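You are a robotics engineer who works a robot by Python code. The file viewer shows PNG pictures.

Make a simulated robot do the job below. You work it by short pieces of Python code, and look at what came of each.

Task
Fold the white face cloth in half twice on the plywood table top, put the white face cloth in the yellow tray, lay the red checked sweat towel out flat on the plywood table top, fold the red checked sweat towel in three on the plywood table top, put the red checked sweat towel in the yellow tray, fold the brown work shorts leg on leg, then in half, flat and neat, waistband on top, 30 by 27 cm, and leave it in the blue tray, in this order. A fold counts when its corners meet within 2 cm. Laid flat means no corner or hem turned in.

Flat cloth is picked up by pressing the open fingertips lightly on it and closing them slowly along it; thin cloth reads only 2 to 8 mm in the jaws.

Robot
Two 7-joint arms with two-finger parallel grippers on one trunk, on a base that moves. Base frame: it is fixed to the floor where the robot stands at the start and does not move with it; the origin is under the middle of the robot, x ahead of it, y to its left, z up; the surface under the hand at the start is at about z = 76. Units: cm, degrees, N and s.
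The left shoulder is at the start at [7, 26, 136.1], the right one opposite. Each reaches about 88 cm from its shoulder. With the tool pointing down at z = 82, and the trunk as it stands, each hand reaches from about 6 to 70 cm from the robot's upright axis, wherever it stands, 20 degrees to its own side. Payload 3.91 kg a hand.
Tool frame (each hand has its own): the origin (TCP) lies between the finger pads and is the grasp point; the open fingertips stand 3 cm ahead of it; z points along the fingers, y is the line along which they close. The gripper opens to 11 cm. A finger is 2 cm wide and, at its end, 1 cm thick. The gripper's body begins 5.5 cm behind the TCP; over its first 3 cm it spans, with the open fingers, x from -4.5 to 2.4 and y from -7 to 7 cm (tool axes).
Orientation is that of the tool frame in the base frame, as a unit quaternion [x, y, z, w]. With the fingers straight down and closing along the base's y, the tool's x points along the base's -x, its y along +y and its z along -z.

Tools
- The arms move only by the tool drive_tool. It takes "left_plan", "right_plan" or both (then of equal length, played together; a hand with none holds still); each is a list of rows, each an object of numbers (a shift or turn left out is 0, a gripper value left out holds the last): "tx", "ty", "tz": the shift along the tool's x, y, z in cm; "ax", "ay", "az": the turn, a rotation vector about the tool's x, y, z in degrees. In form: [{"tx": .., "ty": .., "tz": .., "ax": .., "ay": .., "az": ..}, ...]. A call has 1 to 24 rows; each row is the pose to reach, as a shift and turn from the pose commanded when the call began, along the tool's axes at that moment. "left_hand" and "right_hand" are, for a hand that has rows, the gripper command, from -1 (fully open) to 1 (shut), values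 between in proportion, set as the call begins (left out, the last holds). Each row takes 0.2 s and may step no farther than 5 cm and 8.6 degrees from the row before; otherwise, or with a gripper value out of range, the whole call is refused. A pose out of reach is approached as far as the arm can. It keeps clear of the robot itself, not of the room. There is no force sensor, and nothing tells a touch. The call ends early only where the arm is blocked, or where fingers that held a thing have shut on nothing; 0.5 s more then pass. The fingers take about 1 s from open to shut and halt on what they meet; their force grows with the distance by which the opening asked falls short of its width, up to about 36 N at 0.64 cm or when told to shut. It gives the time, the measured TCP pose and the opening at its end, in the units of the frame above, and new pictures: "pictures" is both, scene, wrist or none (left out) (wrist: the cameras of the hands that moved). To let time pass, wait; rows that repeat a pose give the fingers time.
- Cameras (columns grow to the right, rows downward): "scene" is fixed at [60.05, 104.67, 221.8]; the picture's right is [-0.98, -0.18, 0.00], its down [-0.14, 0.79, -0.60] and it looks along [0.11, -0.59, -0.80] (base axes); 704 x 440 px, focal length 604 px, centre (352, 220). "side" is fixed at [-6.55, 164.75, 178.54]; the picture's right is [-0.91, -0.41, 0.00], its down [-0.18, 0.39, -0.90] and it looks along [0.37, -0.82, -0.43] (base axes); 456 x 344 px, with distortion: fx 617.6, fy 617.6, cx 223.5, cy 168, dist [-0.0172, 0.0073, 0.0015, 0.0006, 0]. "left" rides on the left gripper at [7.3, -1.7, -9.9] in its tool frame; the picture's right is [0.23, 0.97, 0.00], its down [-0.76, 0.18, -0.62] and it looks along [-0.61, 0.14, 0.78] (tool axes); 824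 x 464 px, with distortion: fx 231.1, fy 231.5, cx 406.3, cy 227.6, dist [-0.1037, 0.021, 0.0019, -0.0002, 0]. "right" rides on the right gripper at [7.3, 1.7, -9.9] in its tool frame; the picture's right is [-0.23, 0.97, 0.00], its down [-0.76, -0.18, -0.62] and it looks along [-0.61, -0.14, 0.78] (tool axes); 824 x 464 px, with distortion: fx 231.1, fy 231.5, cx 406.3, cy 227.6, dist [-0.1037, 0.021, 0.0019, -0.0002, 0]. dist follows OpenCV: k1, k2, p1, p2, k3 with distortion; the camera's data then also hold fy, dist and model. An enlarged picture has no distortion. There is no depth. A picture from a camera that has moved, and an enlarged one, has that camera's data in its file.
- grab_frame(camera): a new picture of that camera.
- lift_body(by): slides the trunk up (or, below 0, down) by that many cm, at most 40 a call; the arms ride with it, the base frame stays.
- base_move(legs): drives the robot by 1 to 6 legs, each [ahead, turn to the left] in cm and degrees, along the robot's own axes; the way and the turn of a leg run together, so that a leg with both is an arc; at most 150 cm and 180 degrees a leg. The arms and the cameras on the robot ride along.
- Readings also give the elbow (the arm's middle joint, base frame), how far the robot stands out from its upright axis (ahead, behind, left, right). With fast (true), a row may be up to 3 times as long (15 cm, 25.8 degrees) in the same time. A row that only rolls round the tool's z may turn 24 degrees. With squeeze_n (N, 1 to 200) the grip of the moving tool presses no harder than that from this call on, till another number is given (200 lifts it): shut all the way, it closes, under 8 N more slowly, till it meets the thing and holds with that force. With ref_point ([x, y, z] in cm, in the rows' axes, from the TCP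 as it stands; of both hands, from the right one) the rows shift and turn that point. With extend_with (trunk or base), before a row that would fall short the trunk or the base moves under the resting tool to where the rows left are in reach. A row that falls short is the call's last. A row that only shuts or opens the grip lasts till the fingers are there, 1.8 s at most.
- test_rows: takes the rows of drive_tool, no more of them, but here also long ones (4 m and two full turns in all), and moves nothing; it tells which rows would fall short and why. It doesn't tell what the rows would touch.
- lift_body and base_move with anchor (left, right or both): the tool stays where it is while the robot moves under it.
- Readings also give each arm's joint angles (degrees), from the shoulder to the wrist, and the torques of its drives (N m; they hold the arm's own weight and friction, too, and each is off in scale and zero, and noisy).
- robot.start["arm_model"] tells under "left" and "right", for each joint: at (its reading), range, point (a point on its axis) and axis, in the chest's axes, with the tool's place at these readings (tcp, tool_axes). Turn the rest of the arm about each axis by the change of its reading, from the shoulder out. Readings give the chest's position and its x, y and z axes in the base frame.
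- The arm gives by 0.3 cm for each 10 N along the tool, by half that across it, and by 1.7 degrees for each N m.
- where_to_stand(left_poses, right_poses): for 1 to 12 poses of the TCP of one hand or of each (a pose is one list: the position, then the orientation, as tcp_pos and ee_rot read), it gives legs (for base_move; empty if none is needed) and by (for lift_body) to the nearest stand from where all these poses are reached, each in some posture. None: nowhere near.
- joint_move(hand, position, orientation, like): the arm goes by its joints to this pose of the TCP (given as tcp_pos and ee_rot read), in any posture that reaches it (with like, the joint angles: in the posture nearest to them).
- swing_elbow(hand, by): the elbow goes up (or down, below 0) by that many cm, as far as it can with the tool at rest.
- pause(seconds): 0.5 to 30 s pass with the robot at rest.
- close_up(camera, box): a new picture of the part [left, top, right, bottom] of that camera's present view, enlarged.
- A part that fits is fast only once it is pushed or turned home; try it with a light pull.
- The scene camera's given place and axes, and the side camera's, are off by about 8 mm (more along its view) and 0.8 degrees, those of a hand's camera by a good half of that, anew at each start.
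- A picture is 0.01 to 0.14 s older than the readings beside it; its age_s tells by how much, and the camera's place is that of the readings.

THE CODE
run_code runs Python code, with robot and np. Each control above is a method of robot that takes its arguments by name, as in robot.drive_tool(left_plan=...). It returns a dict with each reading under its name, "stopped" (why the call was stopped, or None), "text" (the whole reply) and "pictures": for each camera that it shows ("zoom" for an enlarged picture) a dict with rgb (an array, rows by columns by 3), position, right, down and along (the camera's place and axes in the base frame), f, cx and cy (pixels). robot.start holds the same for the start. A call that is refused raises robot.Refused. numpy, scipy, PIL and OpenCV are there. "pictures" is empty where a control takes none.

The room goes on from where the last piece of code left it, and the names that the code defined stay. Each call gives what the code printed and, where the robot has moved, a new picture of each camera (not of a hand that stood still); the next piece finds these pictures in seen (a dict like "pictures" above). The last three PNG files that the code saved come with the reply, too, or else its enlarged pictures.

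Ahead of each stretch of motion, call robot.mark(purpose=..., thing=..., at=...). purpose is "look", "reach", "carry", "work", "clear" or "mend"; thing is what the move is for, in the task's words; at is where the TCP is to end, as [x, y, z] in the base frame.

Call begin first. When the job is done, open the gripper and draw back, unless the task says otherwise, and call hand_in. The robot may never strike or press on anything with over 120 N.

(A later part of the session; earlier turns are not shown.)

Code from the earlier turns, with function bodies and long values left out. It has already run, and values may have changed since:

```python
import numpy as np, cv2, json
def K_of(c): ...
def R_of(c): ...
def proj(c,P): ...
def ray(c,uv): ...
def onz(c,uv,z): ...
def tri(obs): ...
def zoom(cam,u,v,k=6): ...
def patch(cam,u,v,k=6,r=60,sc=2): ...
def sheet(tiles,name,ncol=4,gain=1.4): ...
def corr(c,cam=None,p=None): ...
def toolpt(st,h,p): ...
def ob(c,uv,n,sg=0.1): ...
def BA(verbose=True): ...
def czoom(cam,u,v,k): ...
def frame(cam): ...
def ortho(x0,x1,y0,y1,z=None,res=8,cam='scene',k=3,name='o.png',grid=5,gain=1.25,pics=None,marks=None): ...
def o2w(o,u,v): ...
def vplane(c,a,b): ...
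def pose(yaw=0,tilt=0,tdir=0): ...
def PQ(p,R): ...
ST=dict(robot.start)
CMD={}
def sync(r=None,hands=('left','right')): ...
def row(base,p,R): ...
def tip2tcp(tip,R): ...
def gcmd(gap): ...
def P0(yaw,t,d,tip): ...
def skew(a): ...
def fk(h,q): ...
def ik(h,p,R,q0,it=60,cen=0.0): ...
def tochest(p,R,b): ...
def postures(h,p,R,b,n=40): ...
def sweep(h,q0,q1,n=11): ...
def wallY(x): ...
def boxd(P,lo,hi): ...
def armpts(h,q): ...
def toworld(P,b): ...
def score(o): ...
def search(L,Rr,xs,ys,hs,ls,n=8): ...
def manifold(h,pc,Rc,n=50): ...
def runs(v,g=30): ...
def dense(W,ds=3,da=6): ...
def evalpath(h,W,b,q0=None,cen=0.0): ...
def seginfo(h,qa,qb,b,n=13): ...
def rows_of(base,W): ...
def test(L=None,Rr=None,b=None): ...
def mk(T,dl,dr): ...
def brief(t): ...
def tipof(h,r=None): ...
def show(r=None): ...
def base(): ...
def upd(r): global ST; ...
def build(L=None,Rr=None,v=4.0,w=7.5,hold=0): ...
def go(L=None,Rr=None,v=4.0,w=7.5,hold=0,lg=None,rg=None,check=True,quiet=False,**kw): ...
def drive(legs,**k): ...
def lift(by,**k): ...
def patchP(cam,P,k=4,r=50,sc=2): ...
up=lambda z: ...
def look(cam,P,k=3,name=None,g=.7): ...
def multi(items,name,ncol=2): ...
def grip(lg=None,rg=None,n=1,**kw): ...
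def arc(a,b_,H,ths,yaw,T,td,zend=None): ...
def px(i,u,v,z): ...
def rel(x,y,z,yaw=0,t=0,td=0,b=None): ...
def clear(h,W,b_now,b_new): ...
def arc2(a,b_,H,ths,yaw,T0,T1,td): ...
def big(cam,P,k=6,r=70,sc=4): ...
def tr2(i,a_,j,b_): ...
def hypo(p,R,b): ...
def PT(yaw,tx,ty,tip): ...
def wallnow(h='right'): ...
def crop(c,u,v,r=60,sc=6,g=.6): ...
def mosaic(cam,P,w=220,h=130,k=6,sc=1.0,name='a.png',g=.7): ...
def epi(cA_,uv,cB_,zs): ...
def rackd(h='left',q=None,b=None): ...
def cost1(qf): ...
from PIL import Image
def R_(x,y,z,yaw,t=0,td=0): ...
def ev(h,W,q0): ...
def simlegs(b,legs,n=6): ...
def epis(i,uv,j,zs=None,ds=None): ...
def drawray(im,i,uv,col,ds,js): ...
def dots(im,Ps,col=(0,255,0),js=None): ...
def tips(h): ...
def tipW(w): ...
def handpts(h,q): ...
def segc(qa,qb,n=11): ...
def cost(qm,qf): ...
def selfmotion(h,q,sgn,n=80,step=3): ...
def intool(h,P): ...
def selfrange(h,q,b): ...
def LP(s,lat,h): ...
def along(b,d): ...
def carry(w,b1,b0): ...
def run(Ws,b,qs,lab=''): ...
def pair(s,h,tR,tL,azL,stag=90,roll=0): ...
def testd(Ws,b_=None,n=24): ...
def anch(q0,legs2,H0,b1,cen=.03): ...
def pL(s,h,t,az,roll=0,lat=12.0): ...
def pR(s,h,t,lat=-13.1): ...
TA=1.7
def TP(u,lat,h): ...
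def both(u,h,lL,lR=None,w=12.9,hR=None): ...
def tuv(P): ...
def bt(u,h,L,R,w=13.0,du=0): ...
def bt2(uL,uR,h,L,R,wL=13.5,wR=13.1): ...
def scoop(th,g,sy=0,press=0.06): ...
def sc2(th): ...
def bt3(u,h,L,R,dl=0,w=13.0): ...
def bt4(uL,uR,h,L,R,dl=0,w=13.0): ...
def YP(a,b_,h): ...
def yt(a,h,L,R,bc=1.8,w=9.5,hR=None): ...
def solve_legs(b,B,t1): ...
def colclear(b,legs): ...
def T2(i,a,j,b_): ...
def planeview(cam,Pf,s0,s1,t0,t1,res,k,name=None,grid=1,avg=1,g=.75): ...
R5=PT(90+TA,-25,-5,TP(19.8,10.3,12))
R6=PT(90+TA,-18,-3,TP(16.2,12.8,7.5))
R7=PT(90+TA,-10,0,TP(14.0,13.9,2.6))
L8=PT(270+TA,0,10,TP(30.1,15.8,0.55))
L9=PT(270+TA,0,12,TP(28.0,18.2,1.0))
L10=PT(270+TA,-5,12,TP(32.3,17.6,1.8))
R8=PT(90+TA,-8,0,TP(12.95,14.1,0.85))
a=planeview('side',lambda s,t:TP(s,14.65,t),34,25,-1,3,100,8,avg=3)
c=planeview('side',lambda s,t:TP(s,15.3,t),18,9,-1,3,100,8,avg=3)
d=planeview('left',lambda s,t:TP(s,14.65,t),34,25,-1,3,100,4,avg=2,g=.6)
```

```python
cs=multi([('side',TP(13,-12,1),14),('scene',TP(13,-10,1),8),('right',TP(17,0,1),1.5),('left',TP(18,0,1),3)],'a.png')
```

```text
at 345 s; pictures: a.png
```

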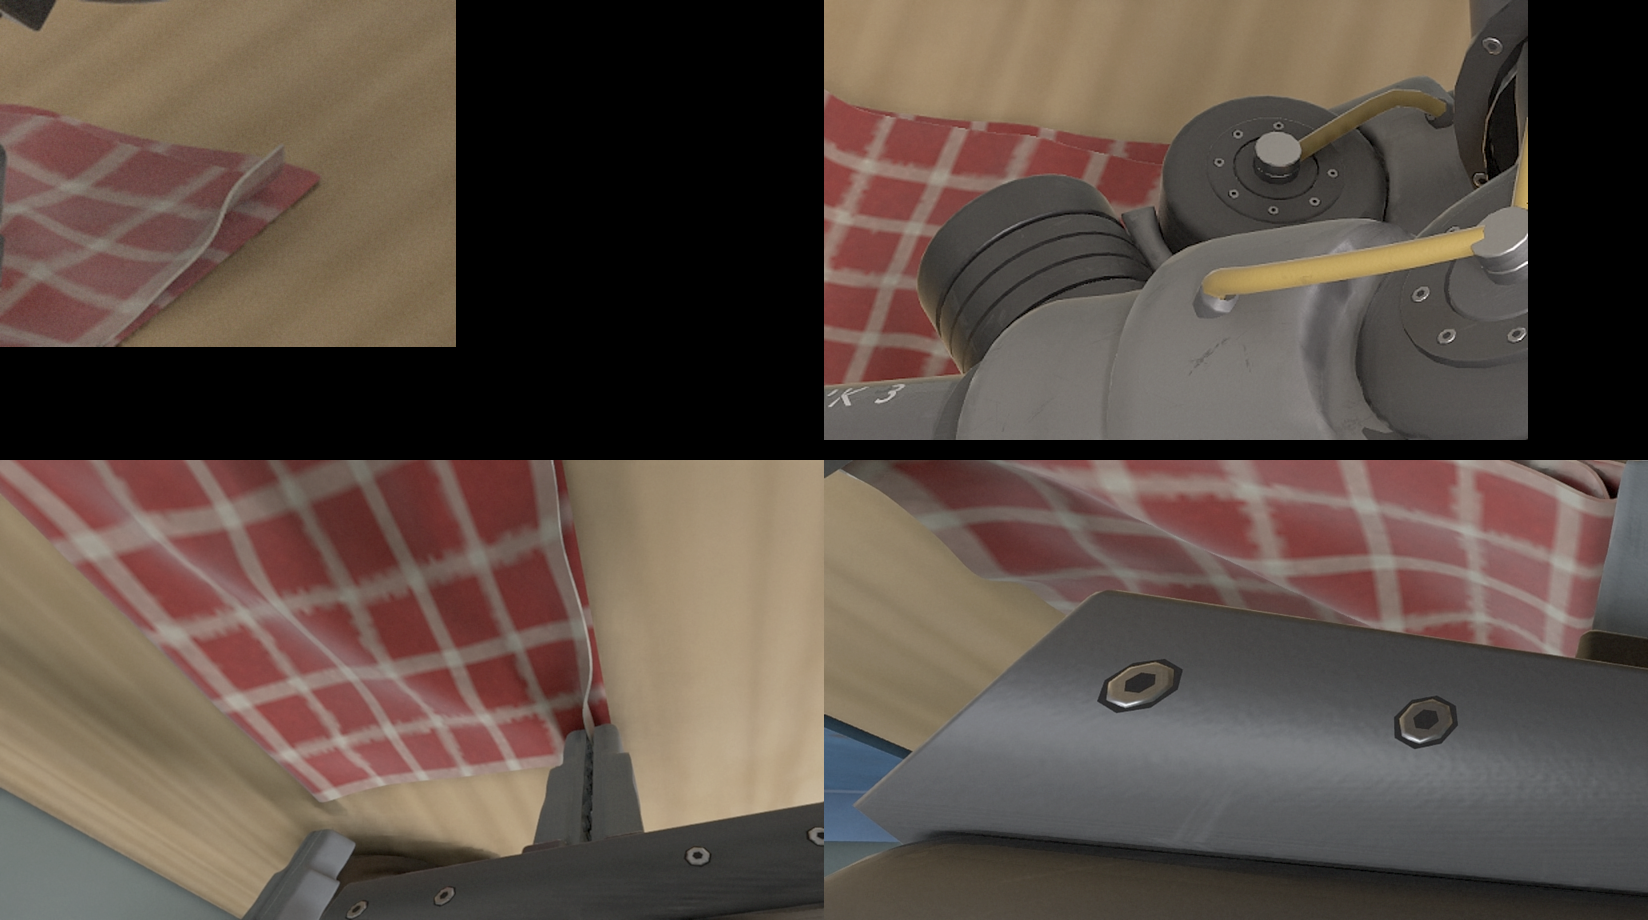

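```python
print(np.round(tuv(px(0,283,147,81.7)),2),np.round(tuv(px(0,320,177,80.1)),2))
R9=PT(90+TA,-8,0,TP(12.8,14.7,0.85))
r=go(None,[R9],v=0.4,w=3,quiet=True)
robot.mark(purpose='clear',thing='red checked sweat towel',at=[float(x) for x in TP(13.3,-9,8)])
r=grip(rg=3.0)
Ra=PT(90+TA,-14,0,TP(12.8,14.0,4.5)); Rb=PT(90+TA,-18,2,TP(13.2,2,7)); Rc=PT(90+TA,-12,2,TP(13.3,-9.1,5))
La=PT(270+TA,-4,12,TP(31.5,16.5,5.5)); Lb=PT(270+TA,-2,10,TP(24,14,8)); Lc=PT(270+TA,0,7,TP(13.8,9.9,5))
print(testd([(La,Ra),(Lb,Rb),(Lc,Rc)]))
r=go([La,Lb,Lc],[Ra,Rb,Rc],v=[2,4,3.5],lg=4.0,rg=4.0)
cs=multi([('left',TP(20,10,1),2.2),('right',TP(20,-10,1),2.2),('side',TP(21,0,2),6),('side',TP(29,14,1),14)],'a.png')
```

```text
[ 11.68 -12.78   1.7 ] [ 11.52 -14.54   0.1 ]
l tip [121.66   9.11  81.87] err [0.01 0.01 0.07] [-0.1  0.3 -0.2] gap 0.0 q [  66    3 -108   52  -47   -5   57] el [107.7, 31.9, 122.7]
r tip [102.27   5.66  80.96] err [0.   0.01 0.11] [ 0.4 -0.   0. ] gap 2.98 q [  6   0 -45  93  -1 -91 -51] el [75.1, -14.2, 101.8]
t 346.2 base (64.2, 11.2, -5.7, 3.0) stopped None
every row is in reach
l tip [103.34   0.89  85.12] err [-0.07  0.02  0.12] [0.2 0.1 0.1] gap 3.99 q [  64   -6 -106   79  -64  -22   89] el [106.2, 26.5, 122.1]
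r tip [103.43 -18.13  85.05] err [-0.06 -0.01  0.05] [ 0.5 -0.3  0.1] gap 3.99 q [ -5   0  -1 111  -4 -93 -93] el [68.2, -15.5, 101.2]
t 348.5 base (64.2, 11.2, -5.7, 3.0) stopped None
at 349 s; pictures: scene, right, left, side, a.png
```

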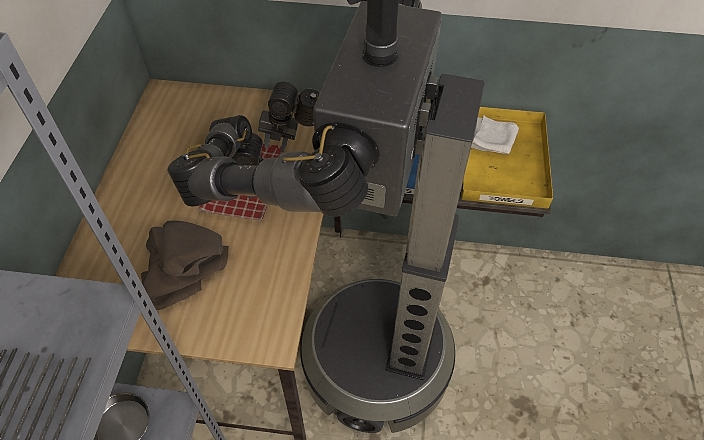

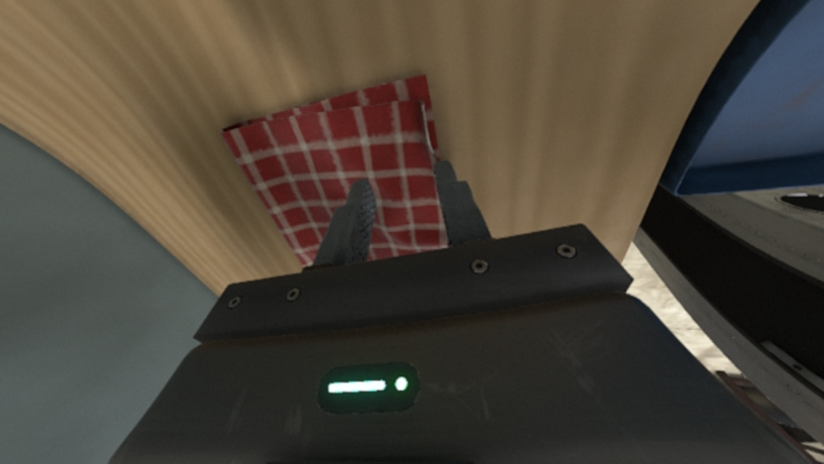

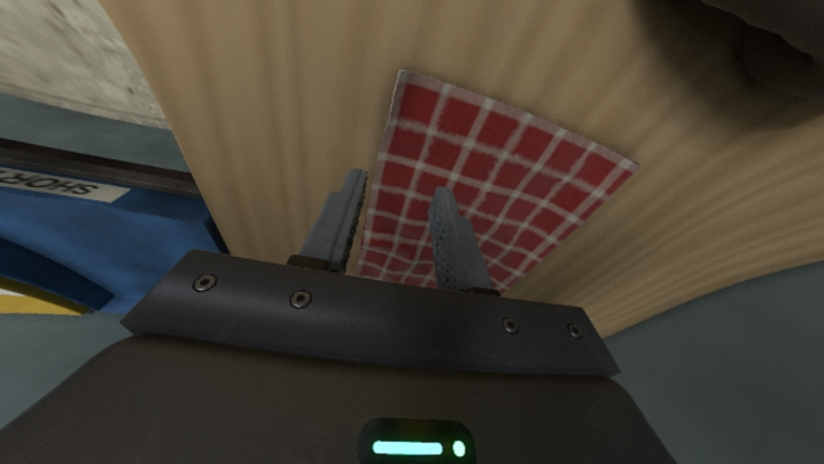

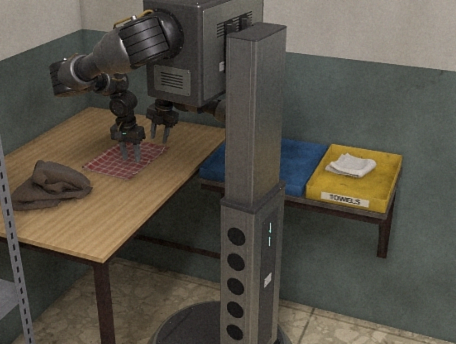

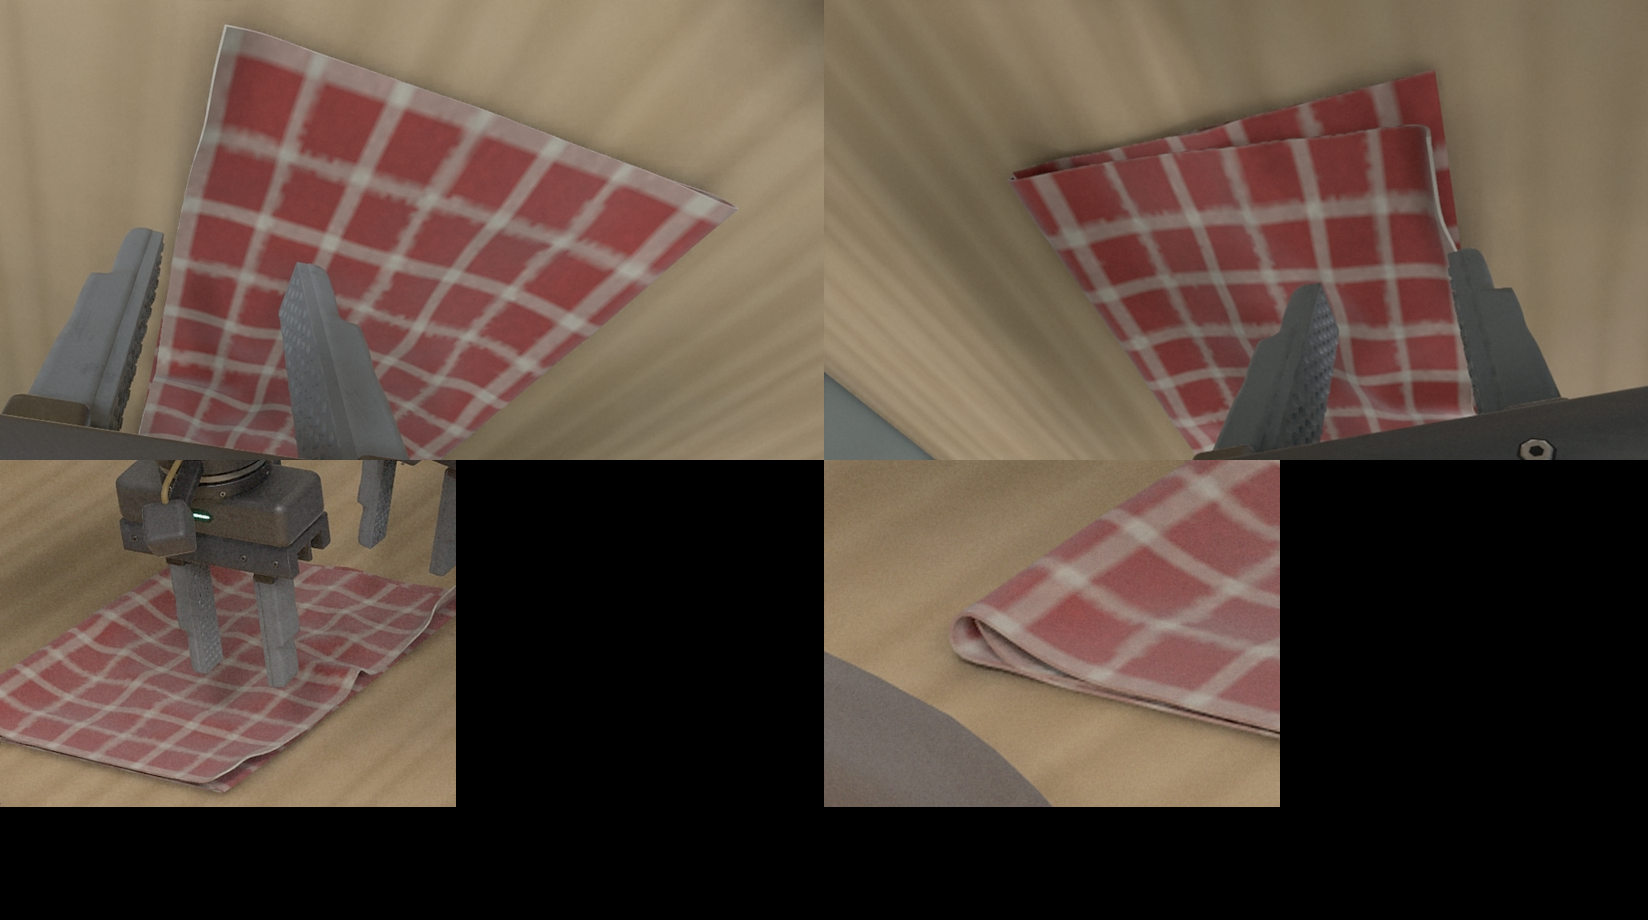

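```python
cs=multi([('left',TP(13,14.5,1),6),('side',TP(13,14.5,1),14),('right',TP(12.5,-13,1),6),('scene',TP(12.5,-13,1),14),('right',TP(12.5,-13,1),6),('side',TP(12.5,-13,1),14)],'a.png')
```

```text
at 349 s; pictures: a.png
```

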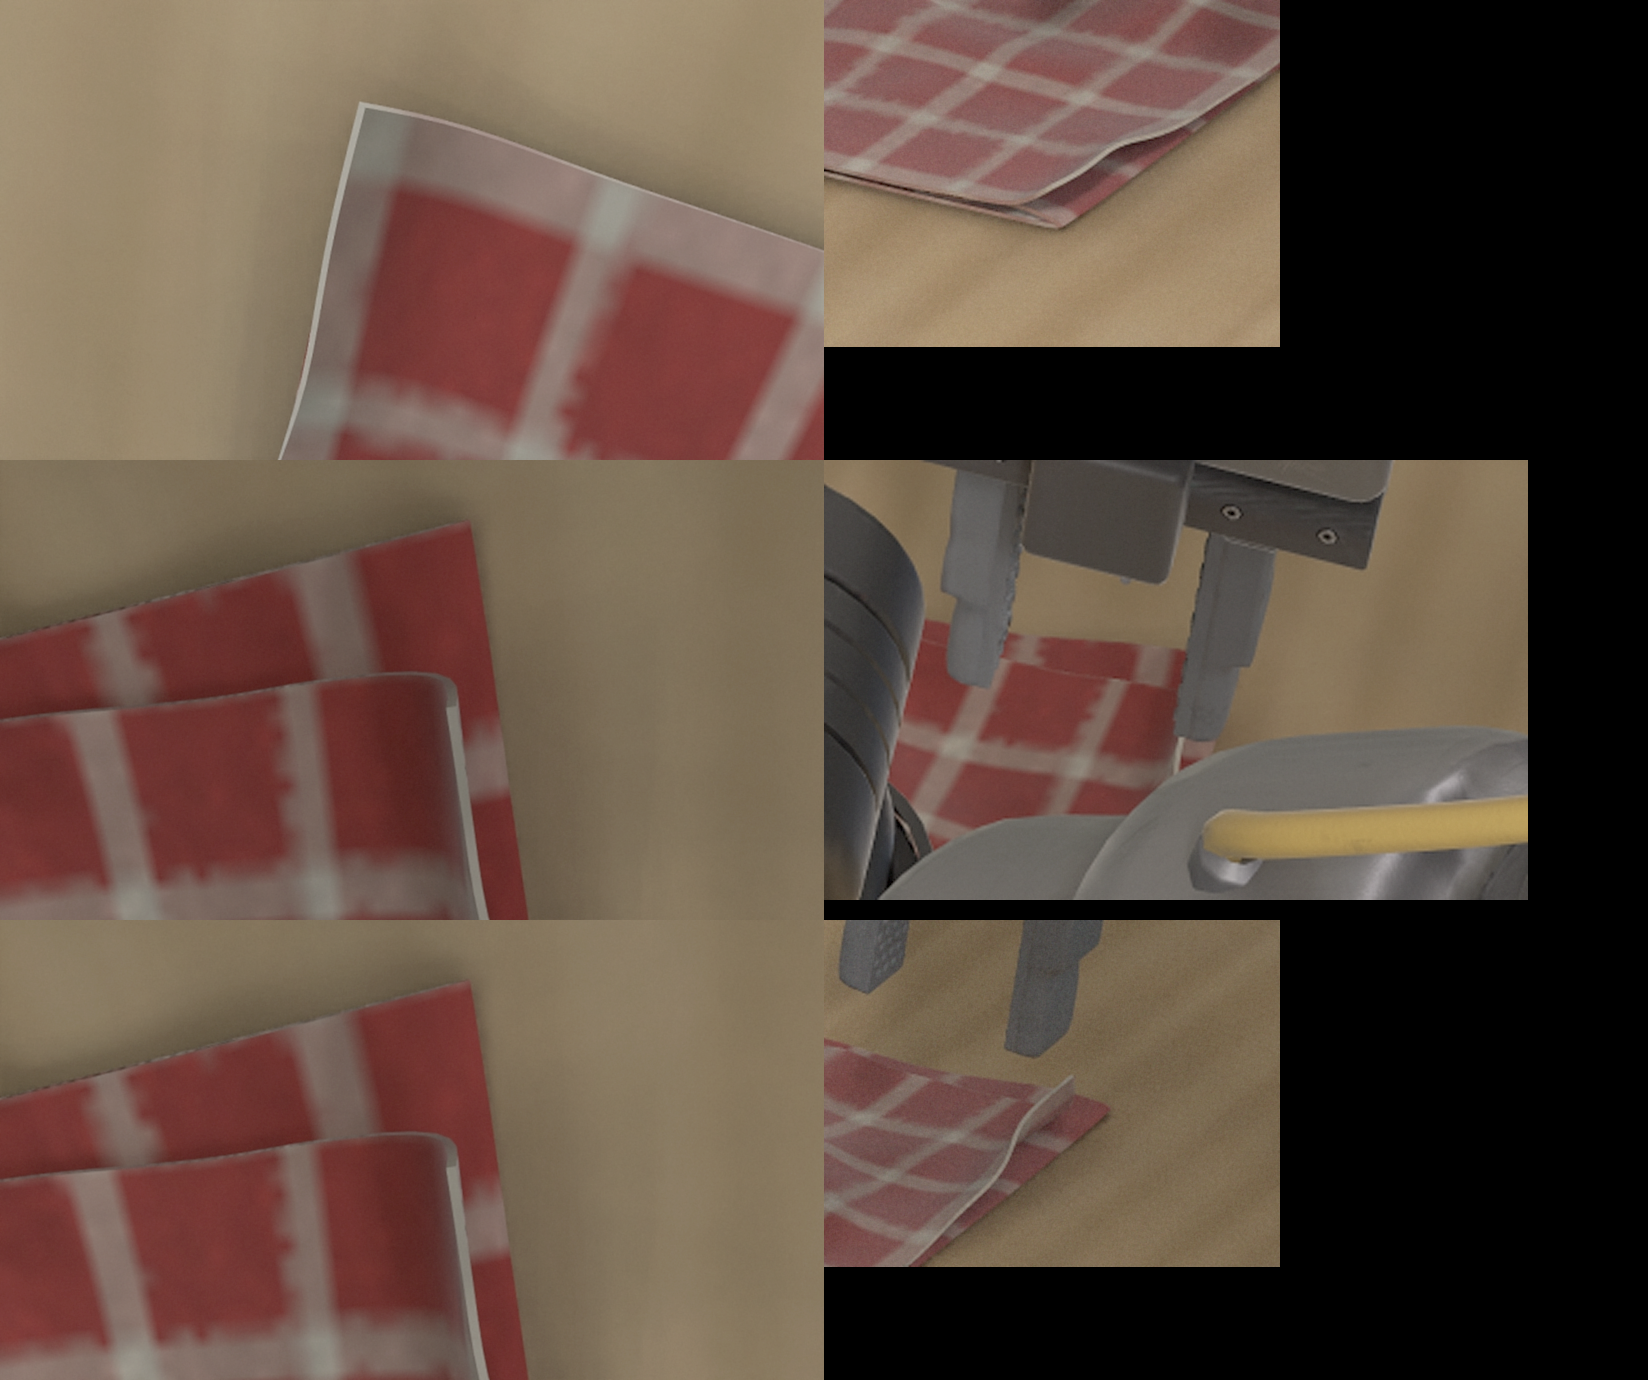

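```python
for lab,a in [('top L',(0,(361,103),1,(1040,194))),('top R',(4,(452,1168),5,(1071,1078))),('crease R',(4,(470,983),5,(1110,1109)))]:
    P,e=tr2(*a); print(lab,np.round(tuv(P),2),e)
tR=tuv(tr2(4,(452,1168),5,(1071,1078))[0]); cR=tuv(tr2(4,(470,983),5,(1110,1109))[0])
g_u=tR[0]+0.2; g_l=tR[1]+1.1
Rg0=PT(90+TA,-12,0,TP(g_u,g_l,3.0)); Rg=PT(90+TA,-10,0,TP(g_u,g_l,0.7))
dl=cR[1]+0.1-tR[1]; print(g_u,g_l,dl)
Rp=PT(90+TA,-30,0,TP(g_u+0.7,g_l+dl*0.7,3.6)); Rq=PT(90+TA,-22,0,TP(g_u-0.1,g_l+dl-0.1,0.9))
print(test(None,[Rg0,Rg,Rp,Rq]))
robot.mark(purpose='mend',thing='red checked sweat towel',at=[float(x) for x in Rg[0]])
r=go(None,[Rg0,Rg],v=[2,1.2],w=4,rg=2.4)
cs=multi([('right',TP(12.5,-12,1),4),('side',TP(12.5,-13,1),14)],'a.png')
```

```text
top L [12.33 15.78  1.21] 0.19
top R [ 11.86 -12.94   1.61] 0.02
crease R [ 11.58 -14.58   0.04] 0.02
12.059999999999999 -11.84 -1.540000000000001
every row is in reach
l tip [103.38   0.89  85.1 ] err [-0.03  0.02  0.1 ] [0.2 0.1 0.1] gap 3.99 q [  64   -6 -106   79  -64  -22   89] el [106.2, 26.5, 122.1]
r tip [102.26 -20.89  80.72] err [-0.05  0.02  0.02] [0.2 0.  0. ] gap 2.39 q [  -5   -4    9  104   -5  -88 -102] el [68.3, -13.5, 101.2]
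t 349.8 base (64.2, 11.2, -5.7, 3.0) stopped None
at 350 s; pictures: scene, right, side, a.png
```

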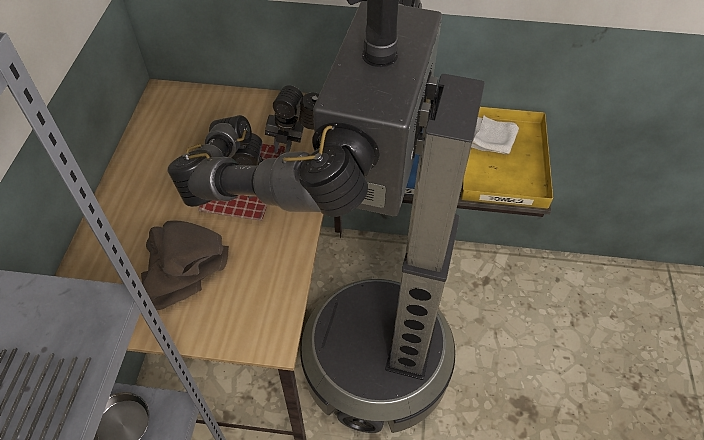

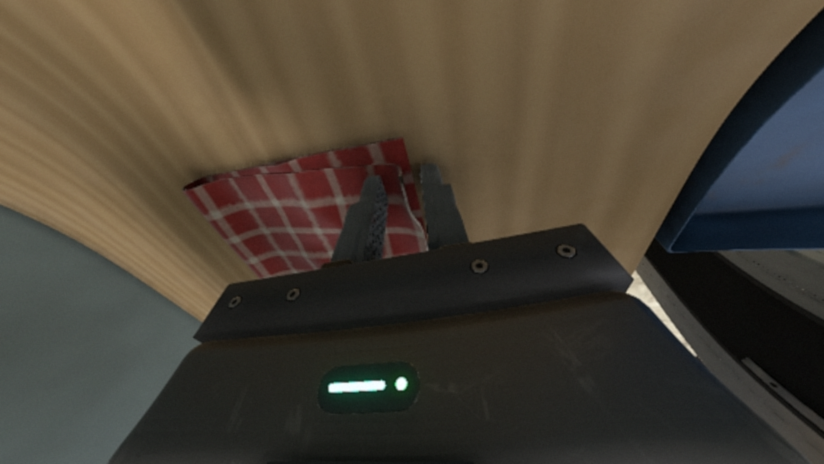

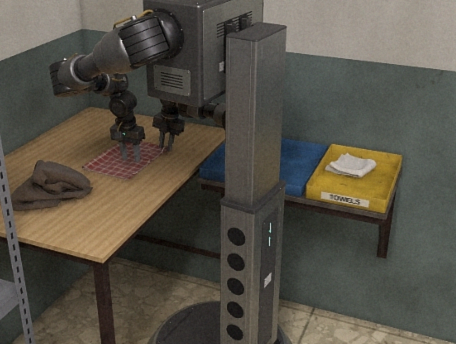

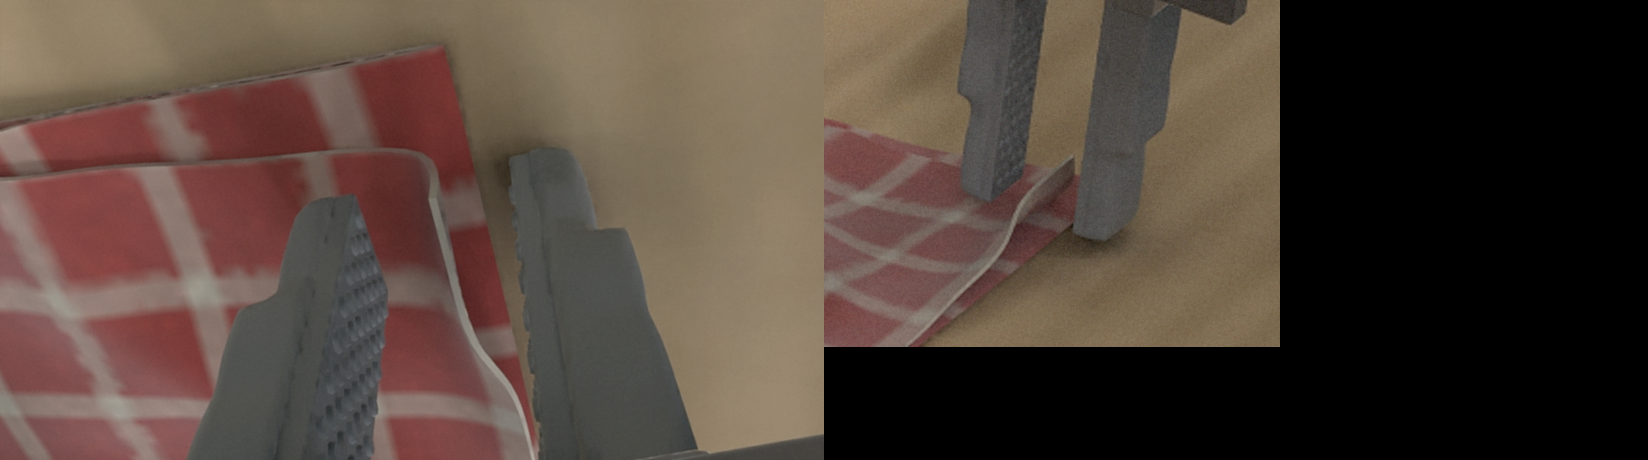

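```python
r=grip(rg=0,squeeze_n=15)
Rp=PT(90+TA,-30,0,TP(g_u+1.0,g_l+dl*0.8,4.0)); Rq=PT(90+TA,-24,0,TP(g_u+0.05,g_l+dl-0.15,0.95))
if 0.1<ST['right_finger_gap']<0.3:
    r=go(None,[Rp,Rq],v=[1.0,0.8],w=4)
cs=multi([('right',TP(18,-10,1),2.2),('side',TP(21,0,2),6),('left',TP(20,10,1),2.2),('side',TP(12.5,-13,1),14)],'a.png')
```

```text
l tip [103.39   0.88  85.1 ] err [-0.02  0.01  0.1 ] [0.2 0.1 0.1] gap 3.99 q [  64   -6 -106   79  -64  -22   89] el [106.2, 26.5, 122.1]
r tip [102.33 -20.91  80.7 ] err [ 0.02 -0.   -0.  ] [0.2 0.  0. ] gap 0.19 q [  -5   -4    9  104   -5  -88 -102] el [68.4, -13.5, 101.2]
t 351.9 base (64.2, 11.2, -5.7, 3.0) stopped None
l tip [103.4    0.9   85.09] err [-0.01  0.03  0.09] [0.2 0.1 0.1] gap 3.99 q [  64   -6 -106   79  -64  -22   89] el [106.31, 26.5, 122.1]
r tip [102.44 -22.58  80.97] err [0.02 0.01 0.02] [ 0.2 -0.2  0.1] gap 0.19 q [-11  -2  18 106 -34 -70 -80] el [64.4, -14.8, 101.4]
t 354.9 base (64.3, 11.2, -5.7, 3.0) stopped None
at 355 s; pictures: scene, right, side, a.png
```

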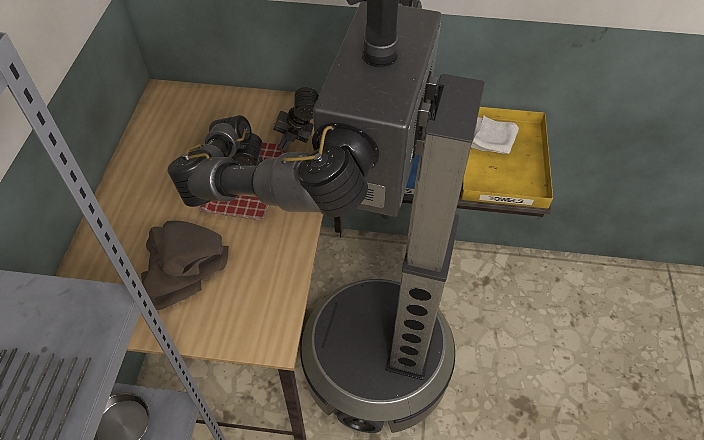

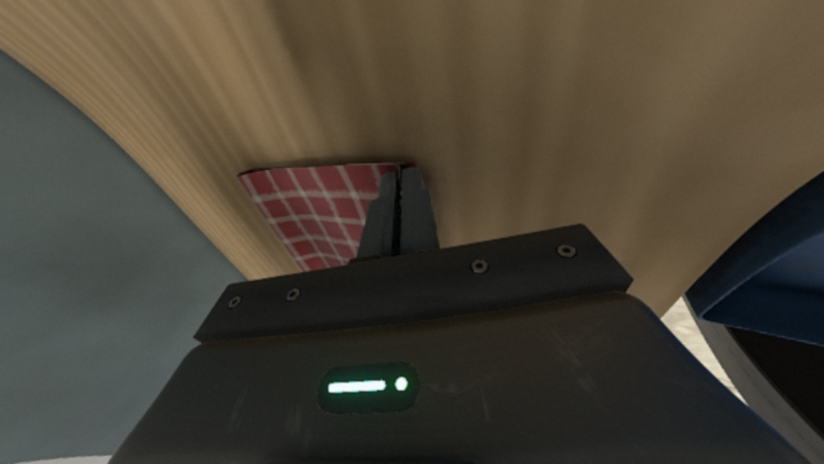

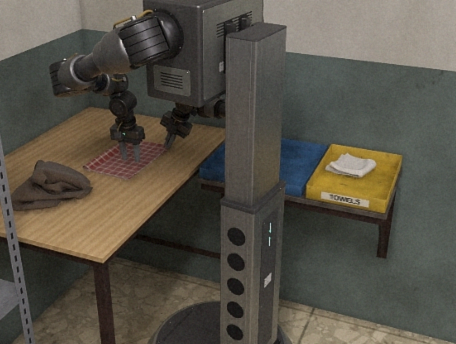

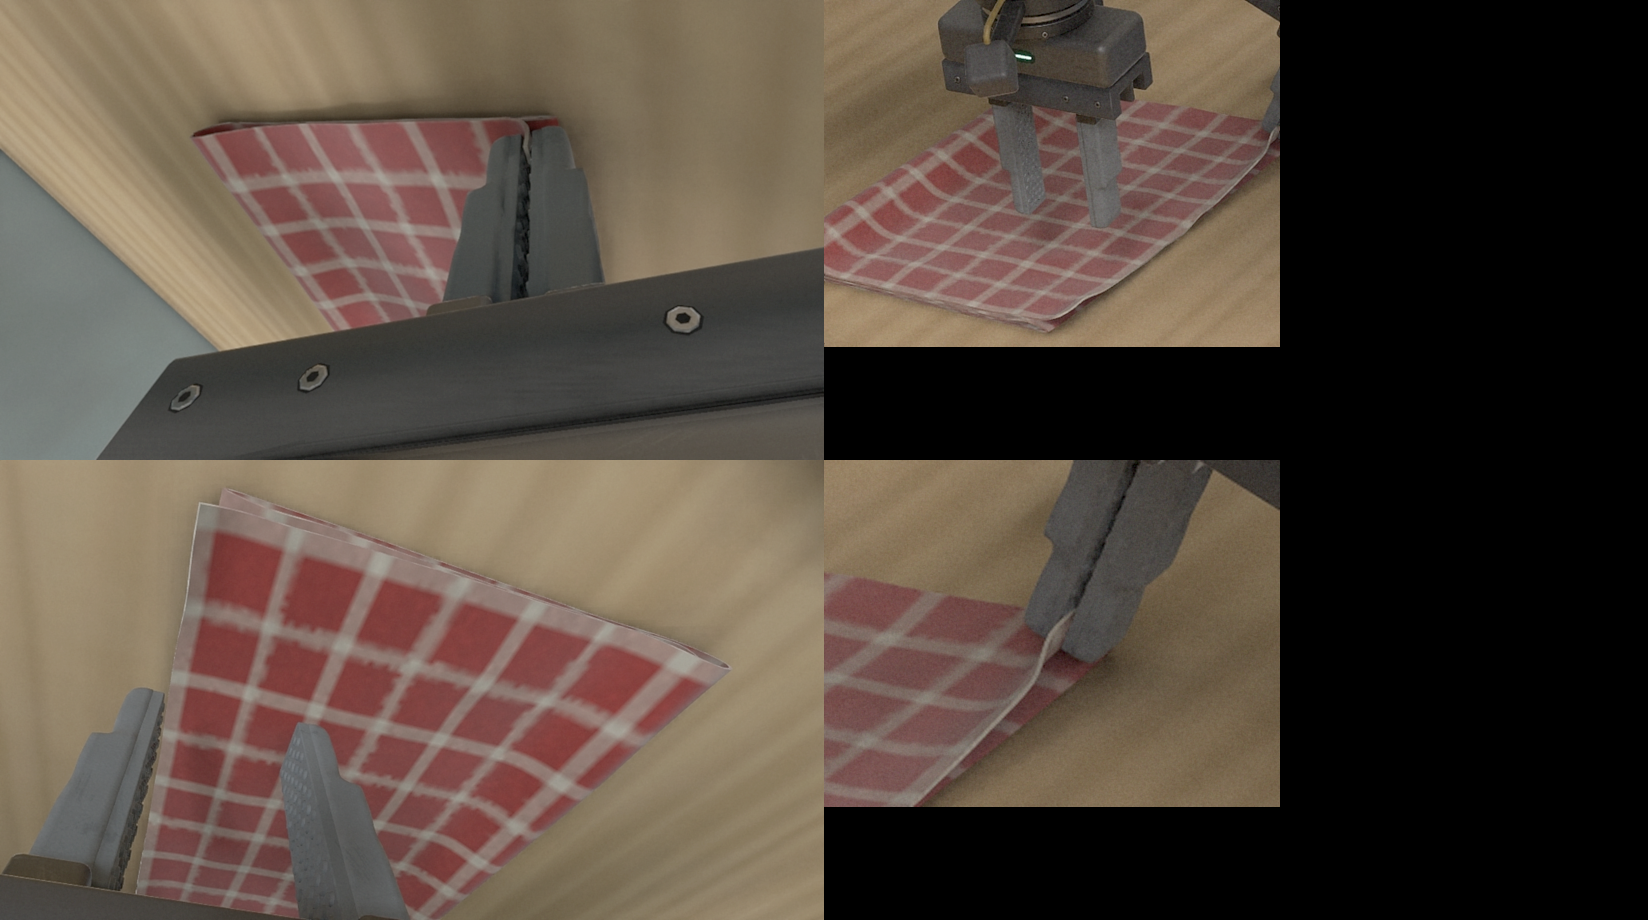

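```python
robot.mark(purpose='clear',thing='red checked sweat towel',at=[float(x) for x in TP(13.3,-9.1,8)])
r=grip(rg=1.3)
Rr1=PT(90+TA,-20,0,TP(g_u-0.3,g_l+dl,3.2)); Rc=PT(90+TA,-8,1,TP(13.0,-9.1,4.5))
r=go(None,[Rr1,Rc],v=[1.0,1.8],w=4,rg=4.0)
cs=multi([('right',TP(20,-10,1),2.2),('side',TP(21,0,2),6),('left',TP(20,10,1),2.2),('side',TP(29,14,1),14),('right',TP(12.5,-13,1),5),('side',TP(12.5,-13,1),14)],'a.png')
```

```text
l tip [103.39   0.89  85.1 ] err [-0.02  0.02  0.1 ] [0.2 0.1 0.1] gap 3.99 q [  64   -6 -106   79  -64  -22   89] el [106.31, 26.5, 122.1]
r tip [102.45 -22.58  80.95] err [ 0.03  0.01 -0.  ] [ 0.2 -0.2  0.1] gap 1.28 q [-11  -2  18 106 -34 -70 -80] el [64.4, -14.8, 101.4]
t 355.5 base (64.2, 11.2, -5.7, 3.0) stopped None
l tip [103.42   0.9   85.08] err [0.01 0.03 0.08] [0.2 0.1 0.1] gap 3.99 q [  64   -6 -106   79  -64  -22   89] el [106.31, 26.5, 122.1]
r tip [103.2  -18.06  84.54] err [0.02 0.09 0.04] [ 0.1 -0.2  0.1] gap 3.99 q [ -1  -9  17 107 -42 -98 -73] el [71.7, -10.9, 101.5]
t 357.1 base (64.3, 11.2, -5.7, 3.0) stopped None
at 357 s; pictures: scene, right, side, a.png
```

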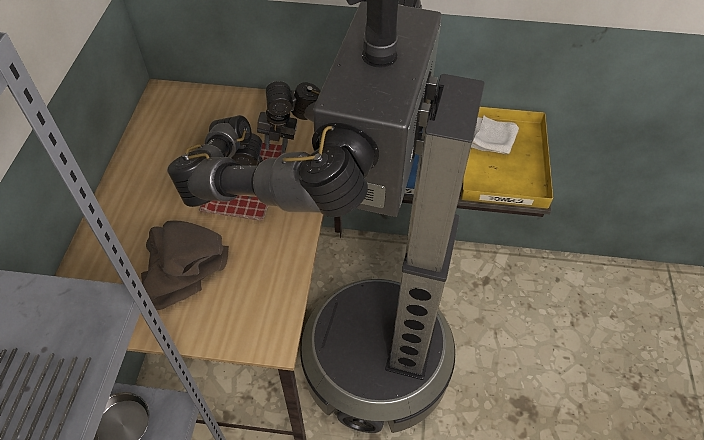

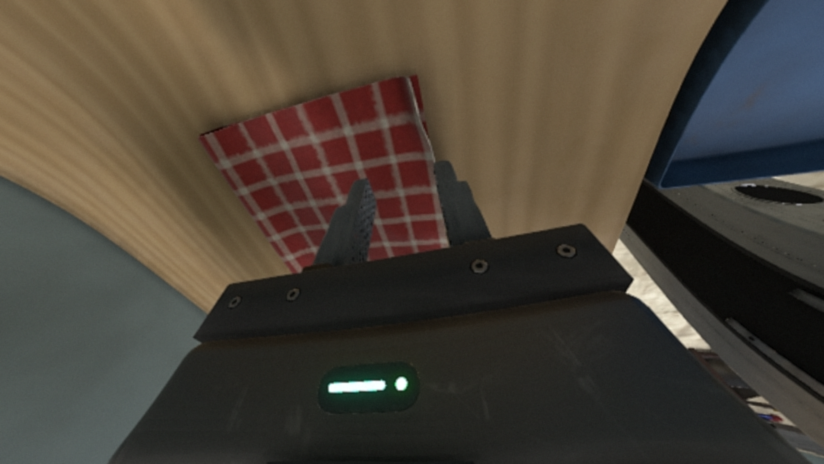

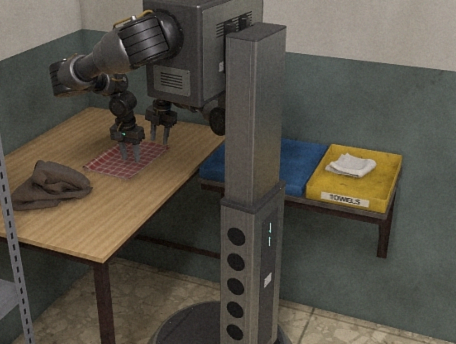

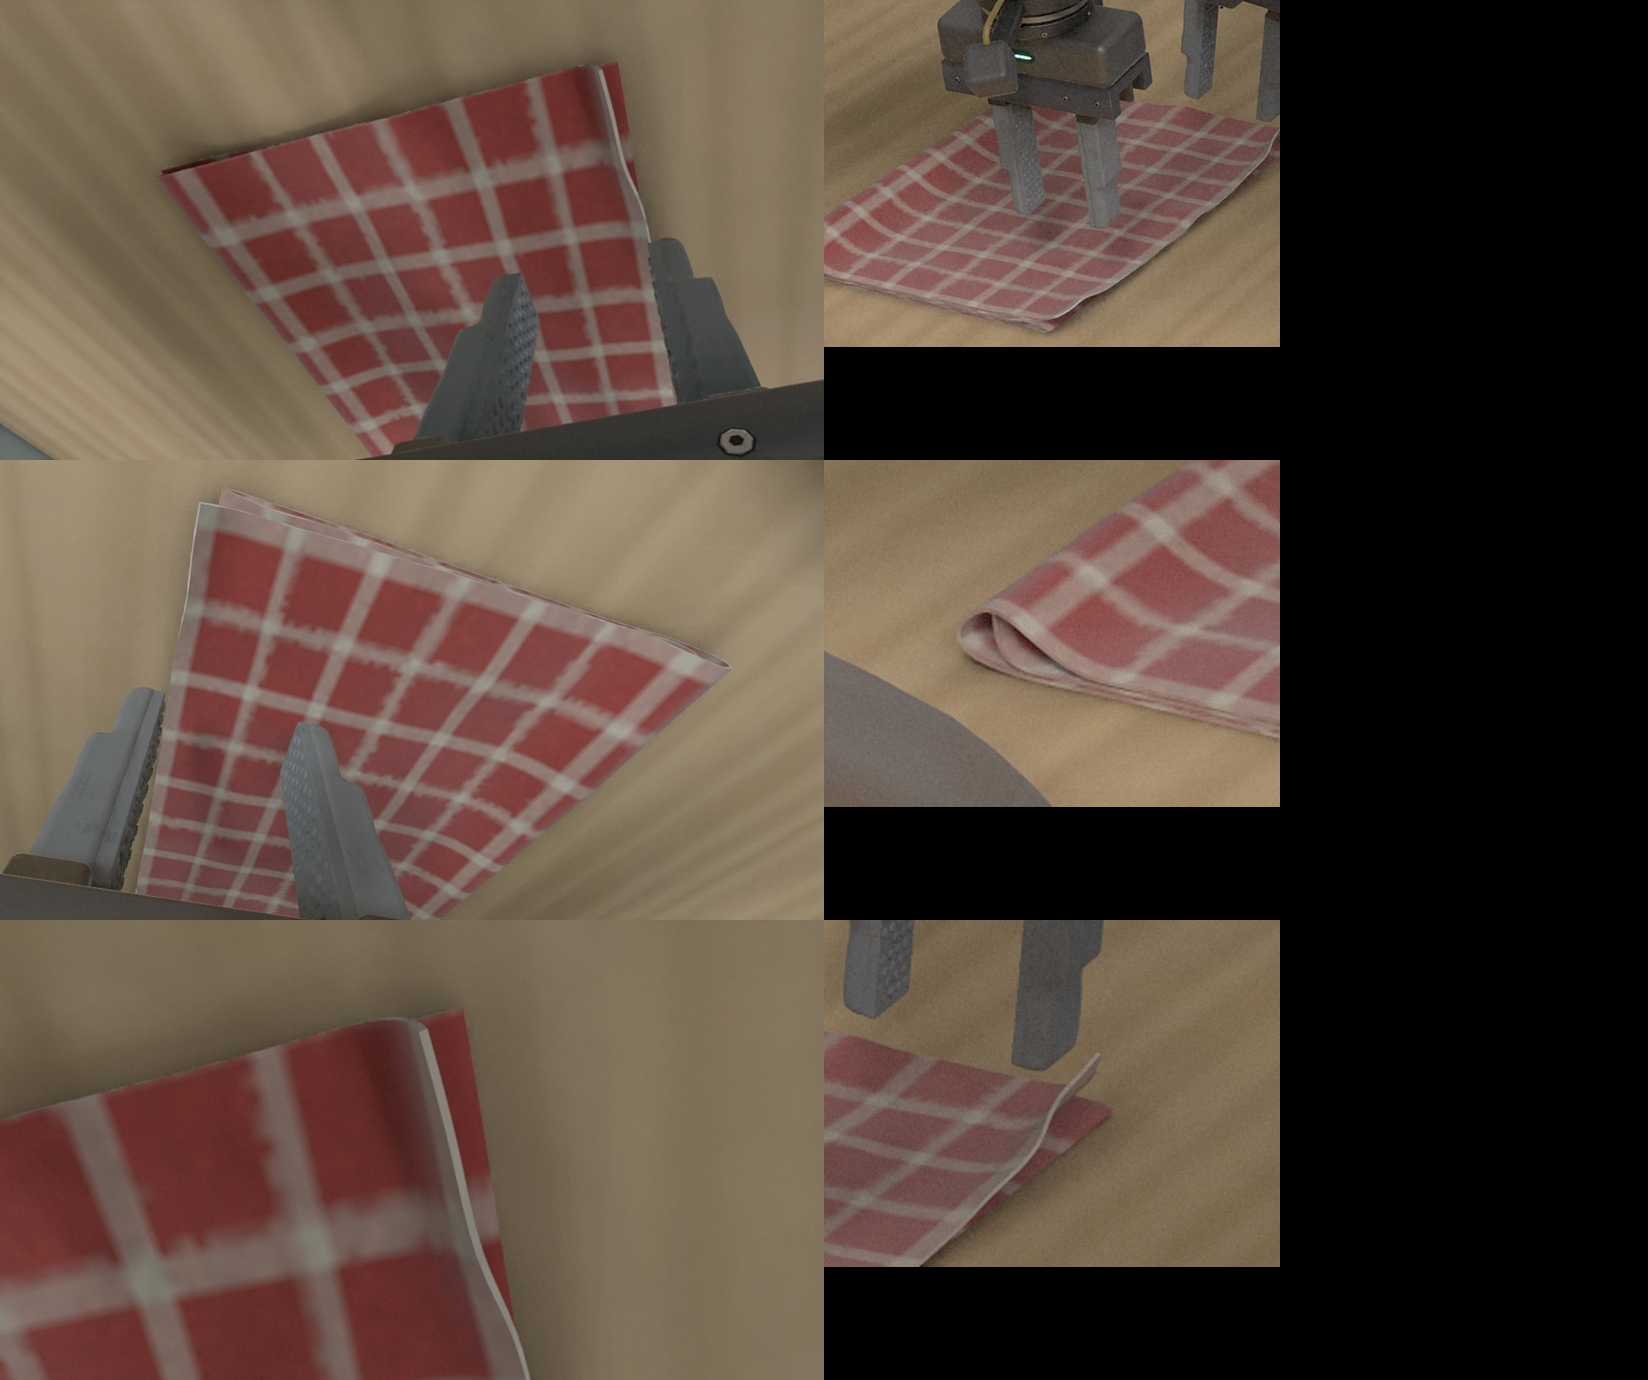

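```python
import time
for lab,a in [('top R',(4,(424,1029),5,(1098,1055))),('crease R',(4,(464,1009),5,(1111,1110))),('top L',(2,(199,503),1,(1051,317))),('crease L',(2,(225,488),1,(1050,332))),('crease2 L',(2,(730,667),3,(957,636)))]:
    P,e=tr2(*a); print(lab,np.round(tuv(P),2),e)
a=planeview('side',lambda s,t:TP(s,14.65,t),34,25,-1,3,100,8,avg=3)
d=planeview('left',lambda s,t:TP(t,s,0.3),17,1,9,18,56,3,avg=1)
e=planeview('right',lambda s,t:TP(t,s,0.3),0,-16,9,18,56,3,avg=1)
Image.fromarray(np.vstack([a[:,:896],d,e])).save('a.png')
time.sleep(1.0)
print(frame('side').get('age_s'))
```

```text
top R [ 11.87 -14.57   1.62] 0.0
crease R [ 11.51 -14.57   0.03] 0.01
top L [11.76 15.23  1.17] 0.28
crease L [12.17 15.37  0.09] 0.03
crease2 L [31.57 14.59  0.76] 0.09
0.04
at 357 s; pictures: a.png
```

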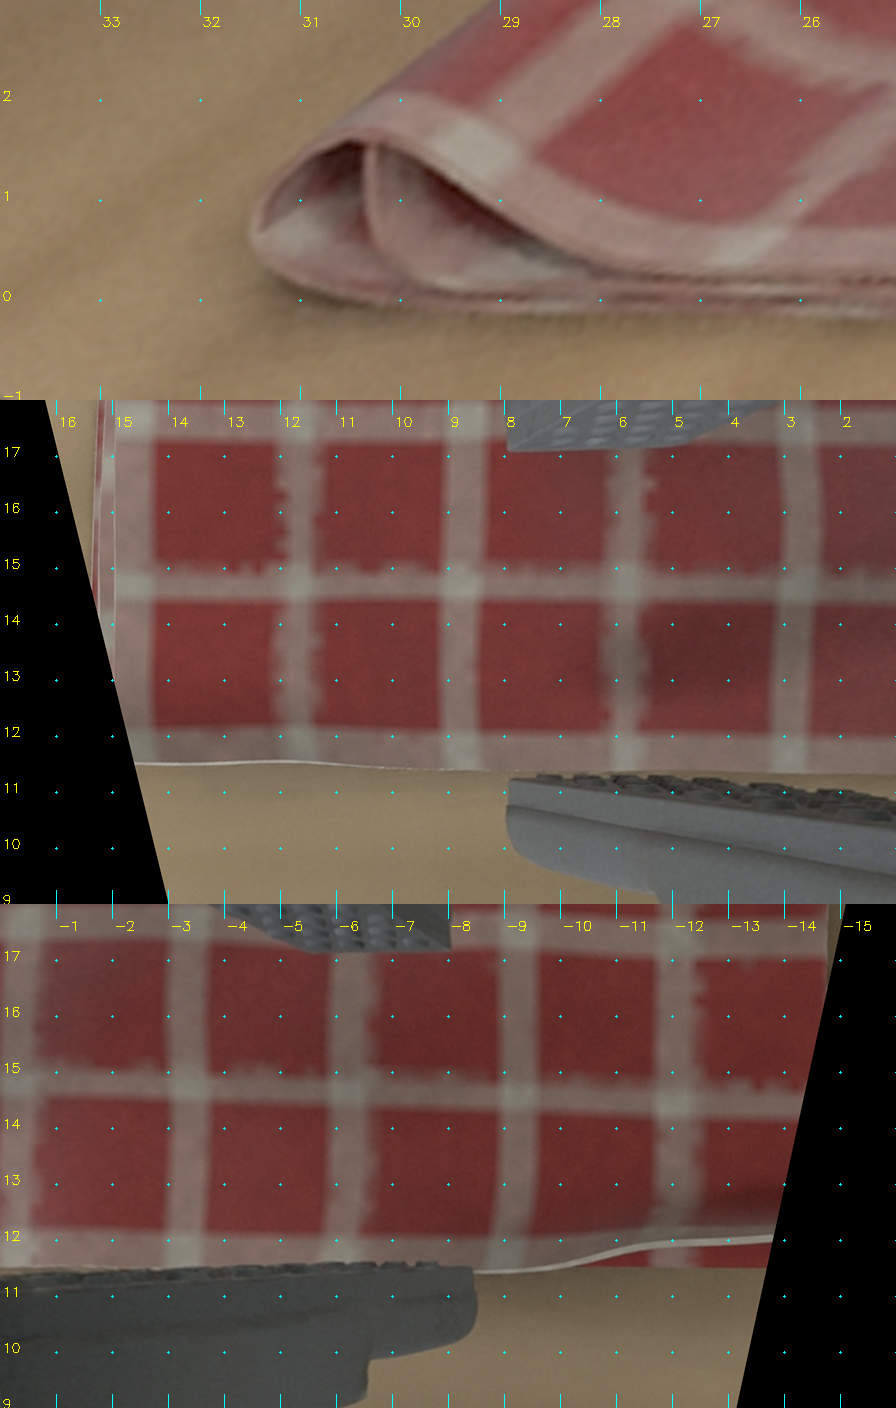

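```python
def bt5(uL,uR,h,L,R,lL=9.9,lR=-9.1): return (PT(270+TA,*L,TP(uL,lL,h)),PT(90+TA,*R,TP(uR,lR,h)))
G0=bt5(13.2,13.1,1.5,(-3.5,2),(-3.5,0)); G=bt5(13.2,13.1,0.08,(-3.5,1),(-3.5,0))
U0=bt5(14.5,14.4,4,(-6,3),(-10,3))
U1=bt5(21,20.9,13,(-12,8),(-20,8)); U2=bt5(30,29.9,21.5,(-22,12),(-28,12))
b1=base(); q0=[ST['left_joint angles'],ST['right_joint angles']]
q2=run([(CMD['left'],CMD['right']),G0,G,U0,U1,U2],b1,q0,'up')
print(testd([G0,G,U0,U1,U2]))
```

```text
up l (0.0, 12, 52, 14) [  82    1 -100   88  -67  -29   90] el [111.  30. 134.] rack 21.1
up r (0.0, 13, 30, 9) [  20    5  -10  109  -26 -102  -64] el [ 84. -20. 105.] rack 
every row is in reach
at 357 s; pictures: scene, side
```

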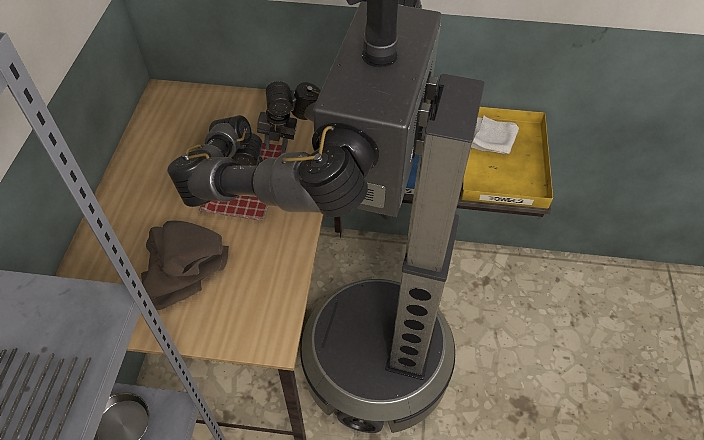

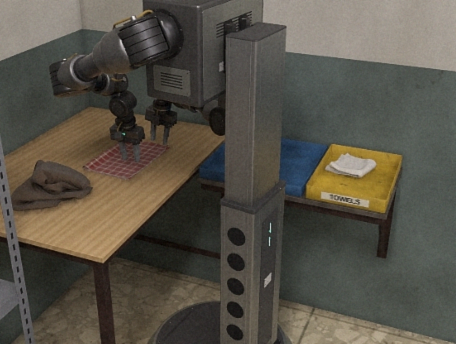

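```python
robot.mark(purpose='reach',thing='red checked sweat towel',at=[float(x) for x in G[1][0]])
r=go([G0[0],G[0]],[G0[1],G[1]],v=[1.6,0.6],w=3)
cs=multi([('left',TP(13,10,0.5),4),('right',TP(13,-9,0.5),4),('side',TP(13,10,1),12),('side',TP(13,-9,1),12)],'a.png')
```

```text
l tip [102.76   0.9   80.2 ] err [-0.04  0.04  0.12] [ 0.2  0.  -0.2] gap 3.99 q [  60  -12 -111   67  -64  -25   86] el [103.3, 22.6, 119.7]
r tip [103.27 -18.12  80.2 ] err [-0.01  0.02  0.12] [ 0.2 -0.2  0.1] gap 3.99 q [  1  -4  13  97 -41 -94 -70] el [72.6, -13.7, 101.4]
t 358.6 base (64.2, 11.2, -5.7, 3.0) stopped None
at 359 s; pictures: scene, right, left, side, a.png
```

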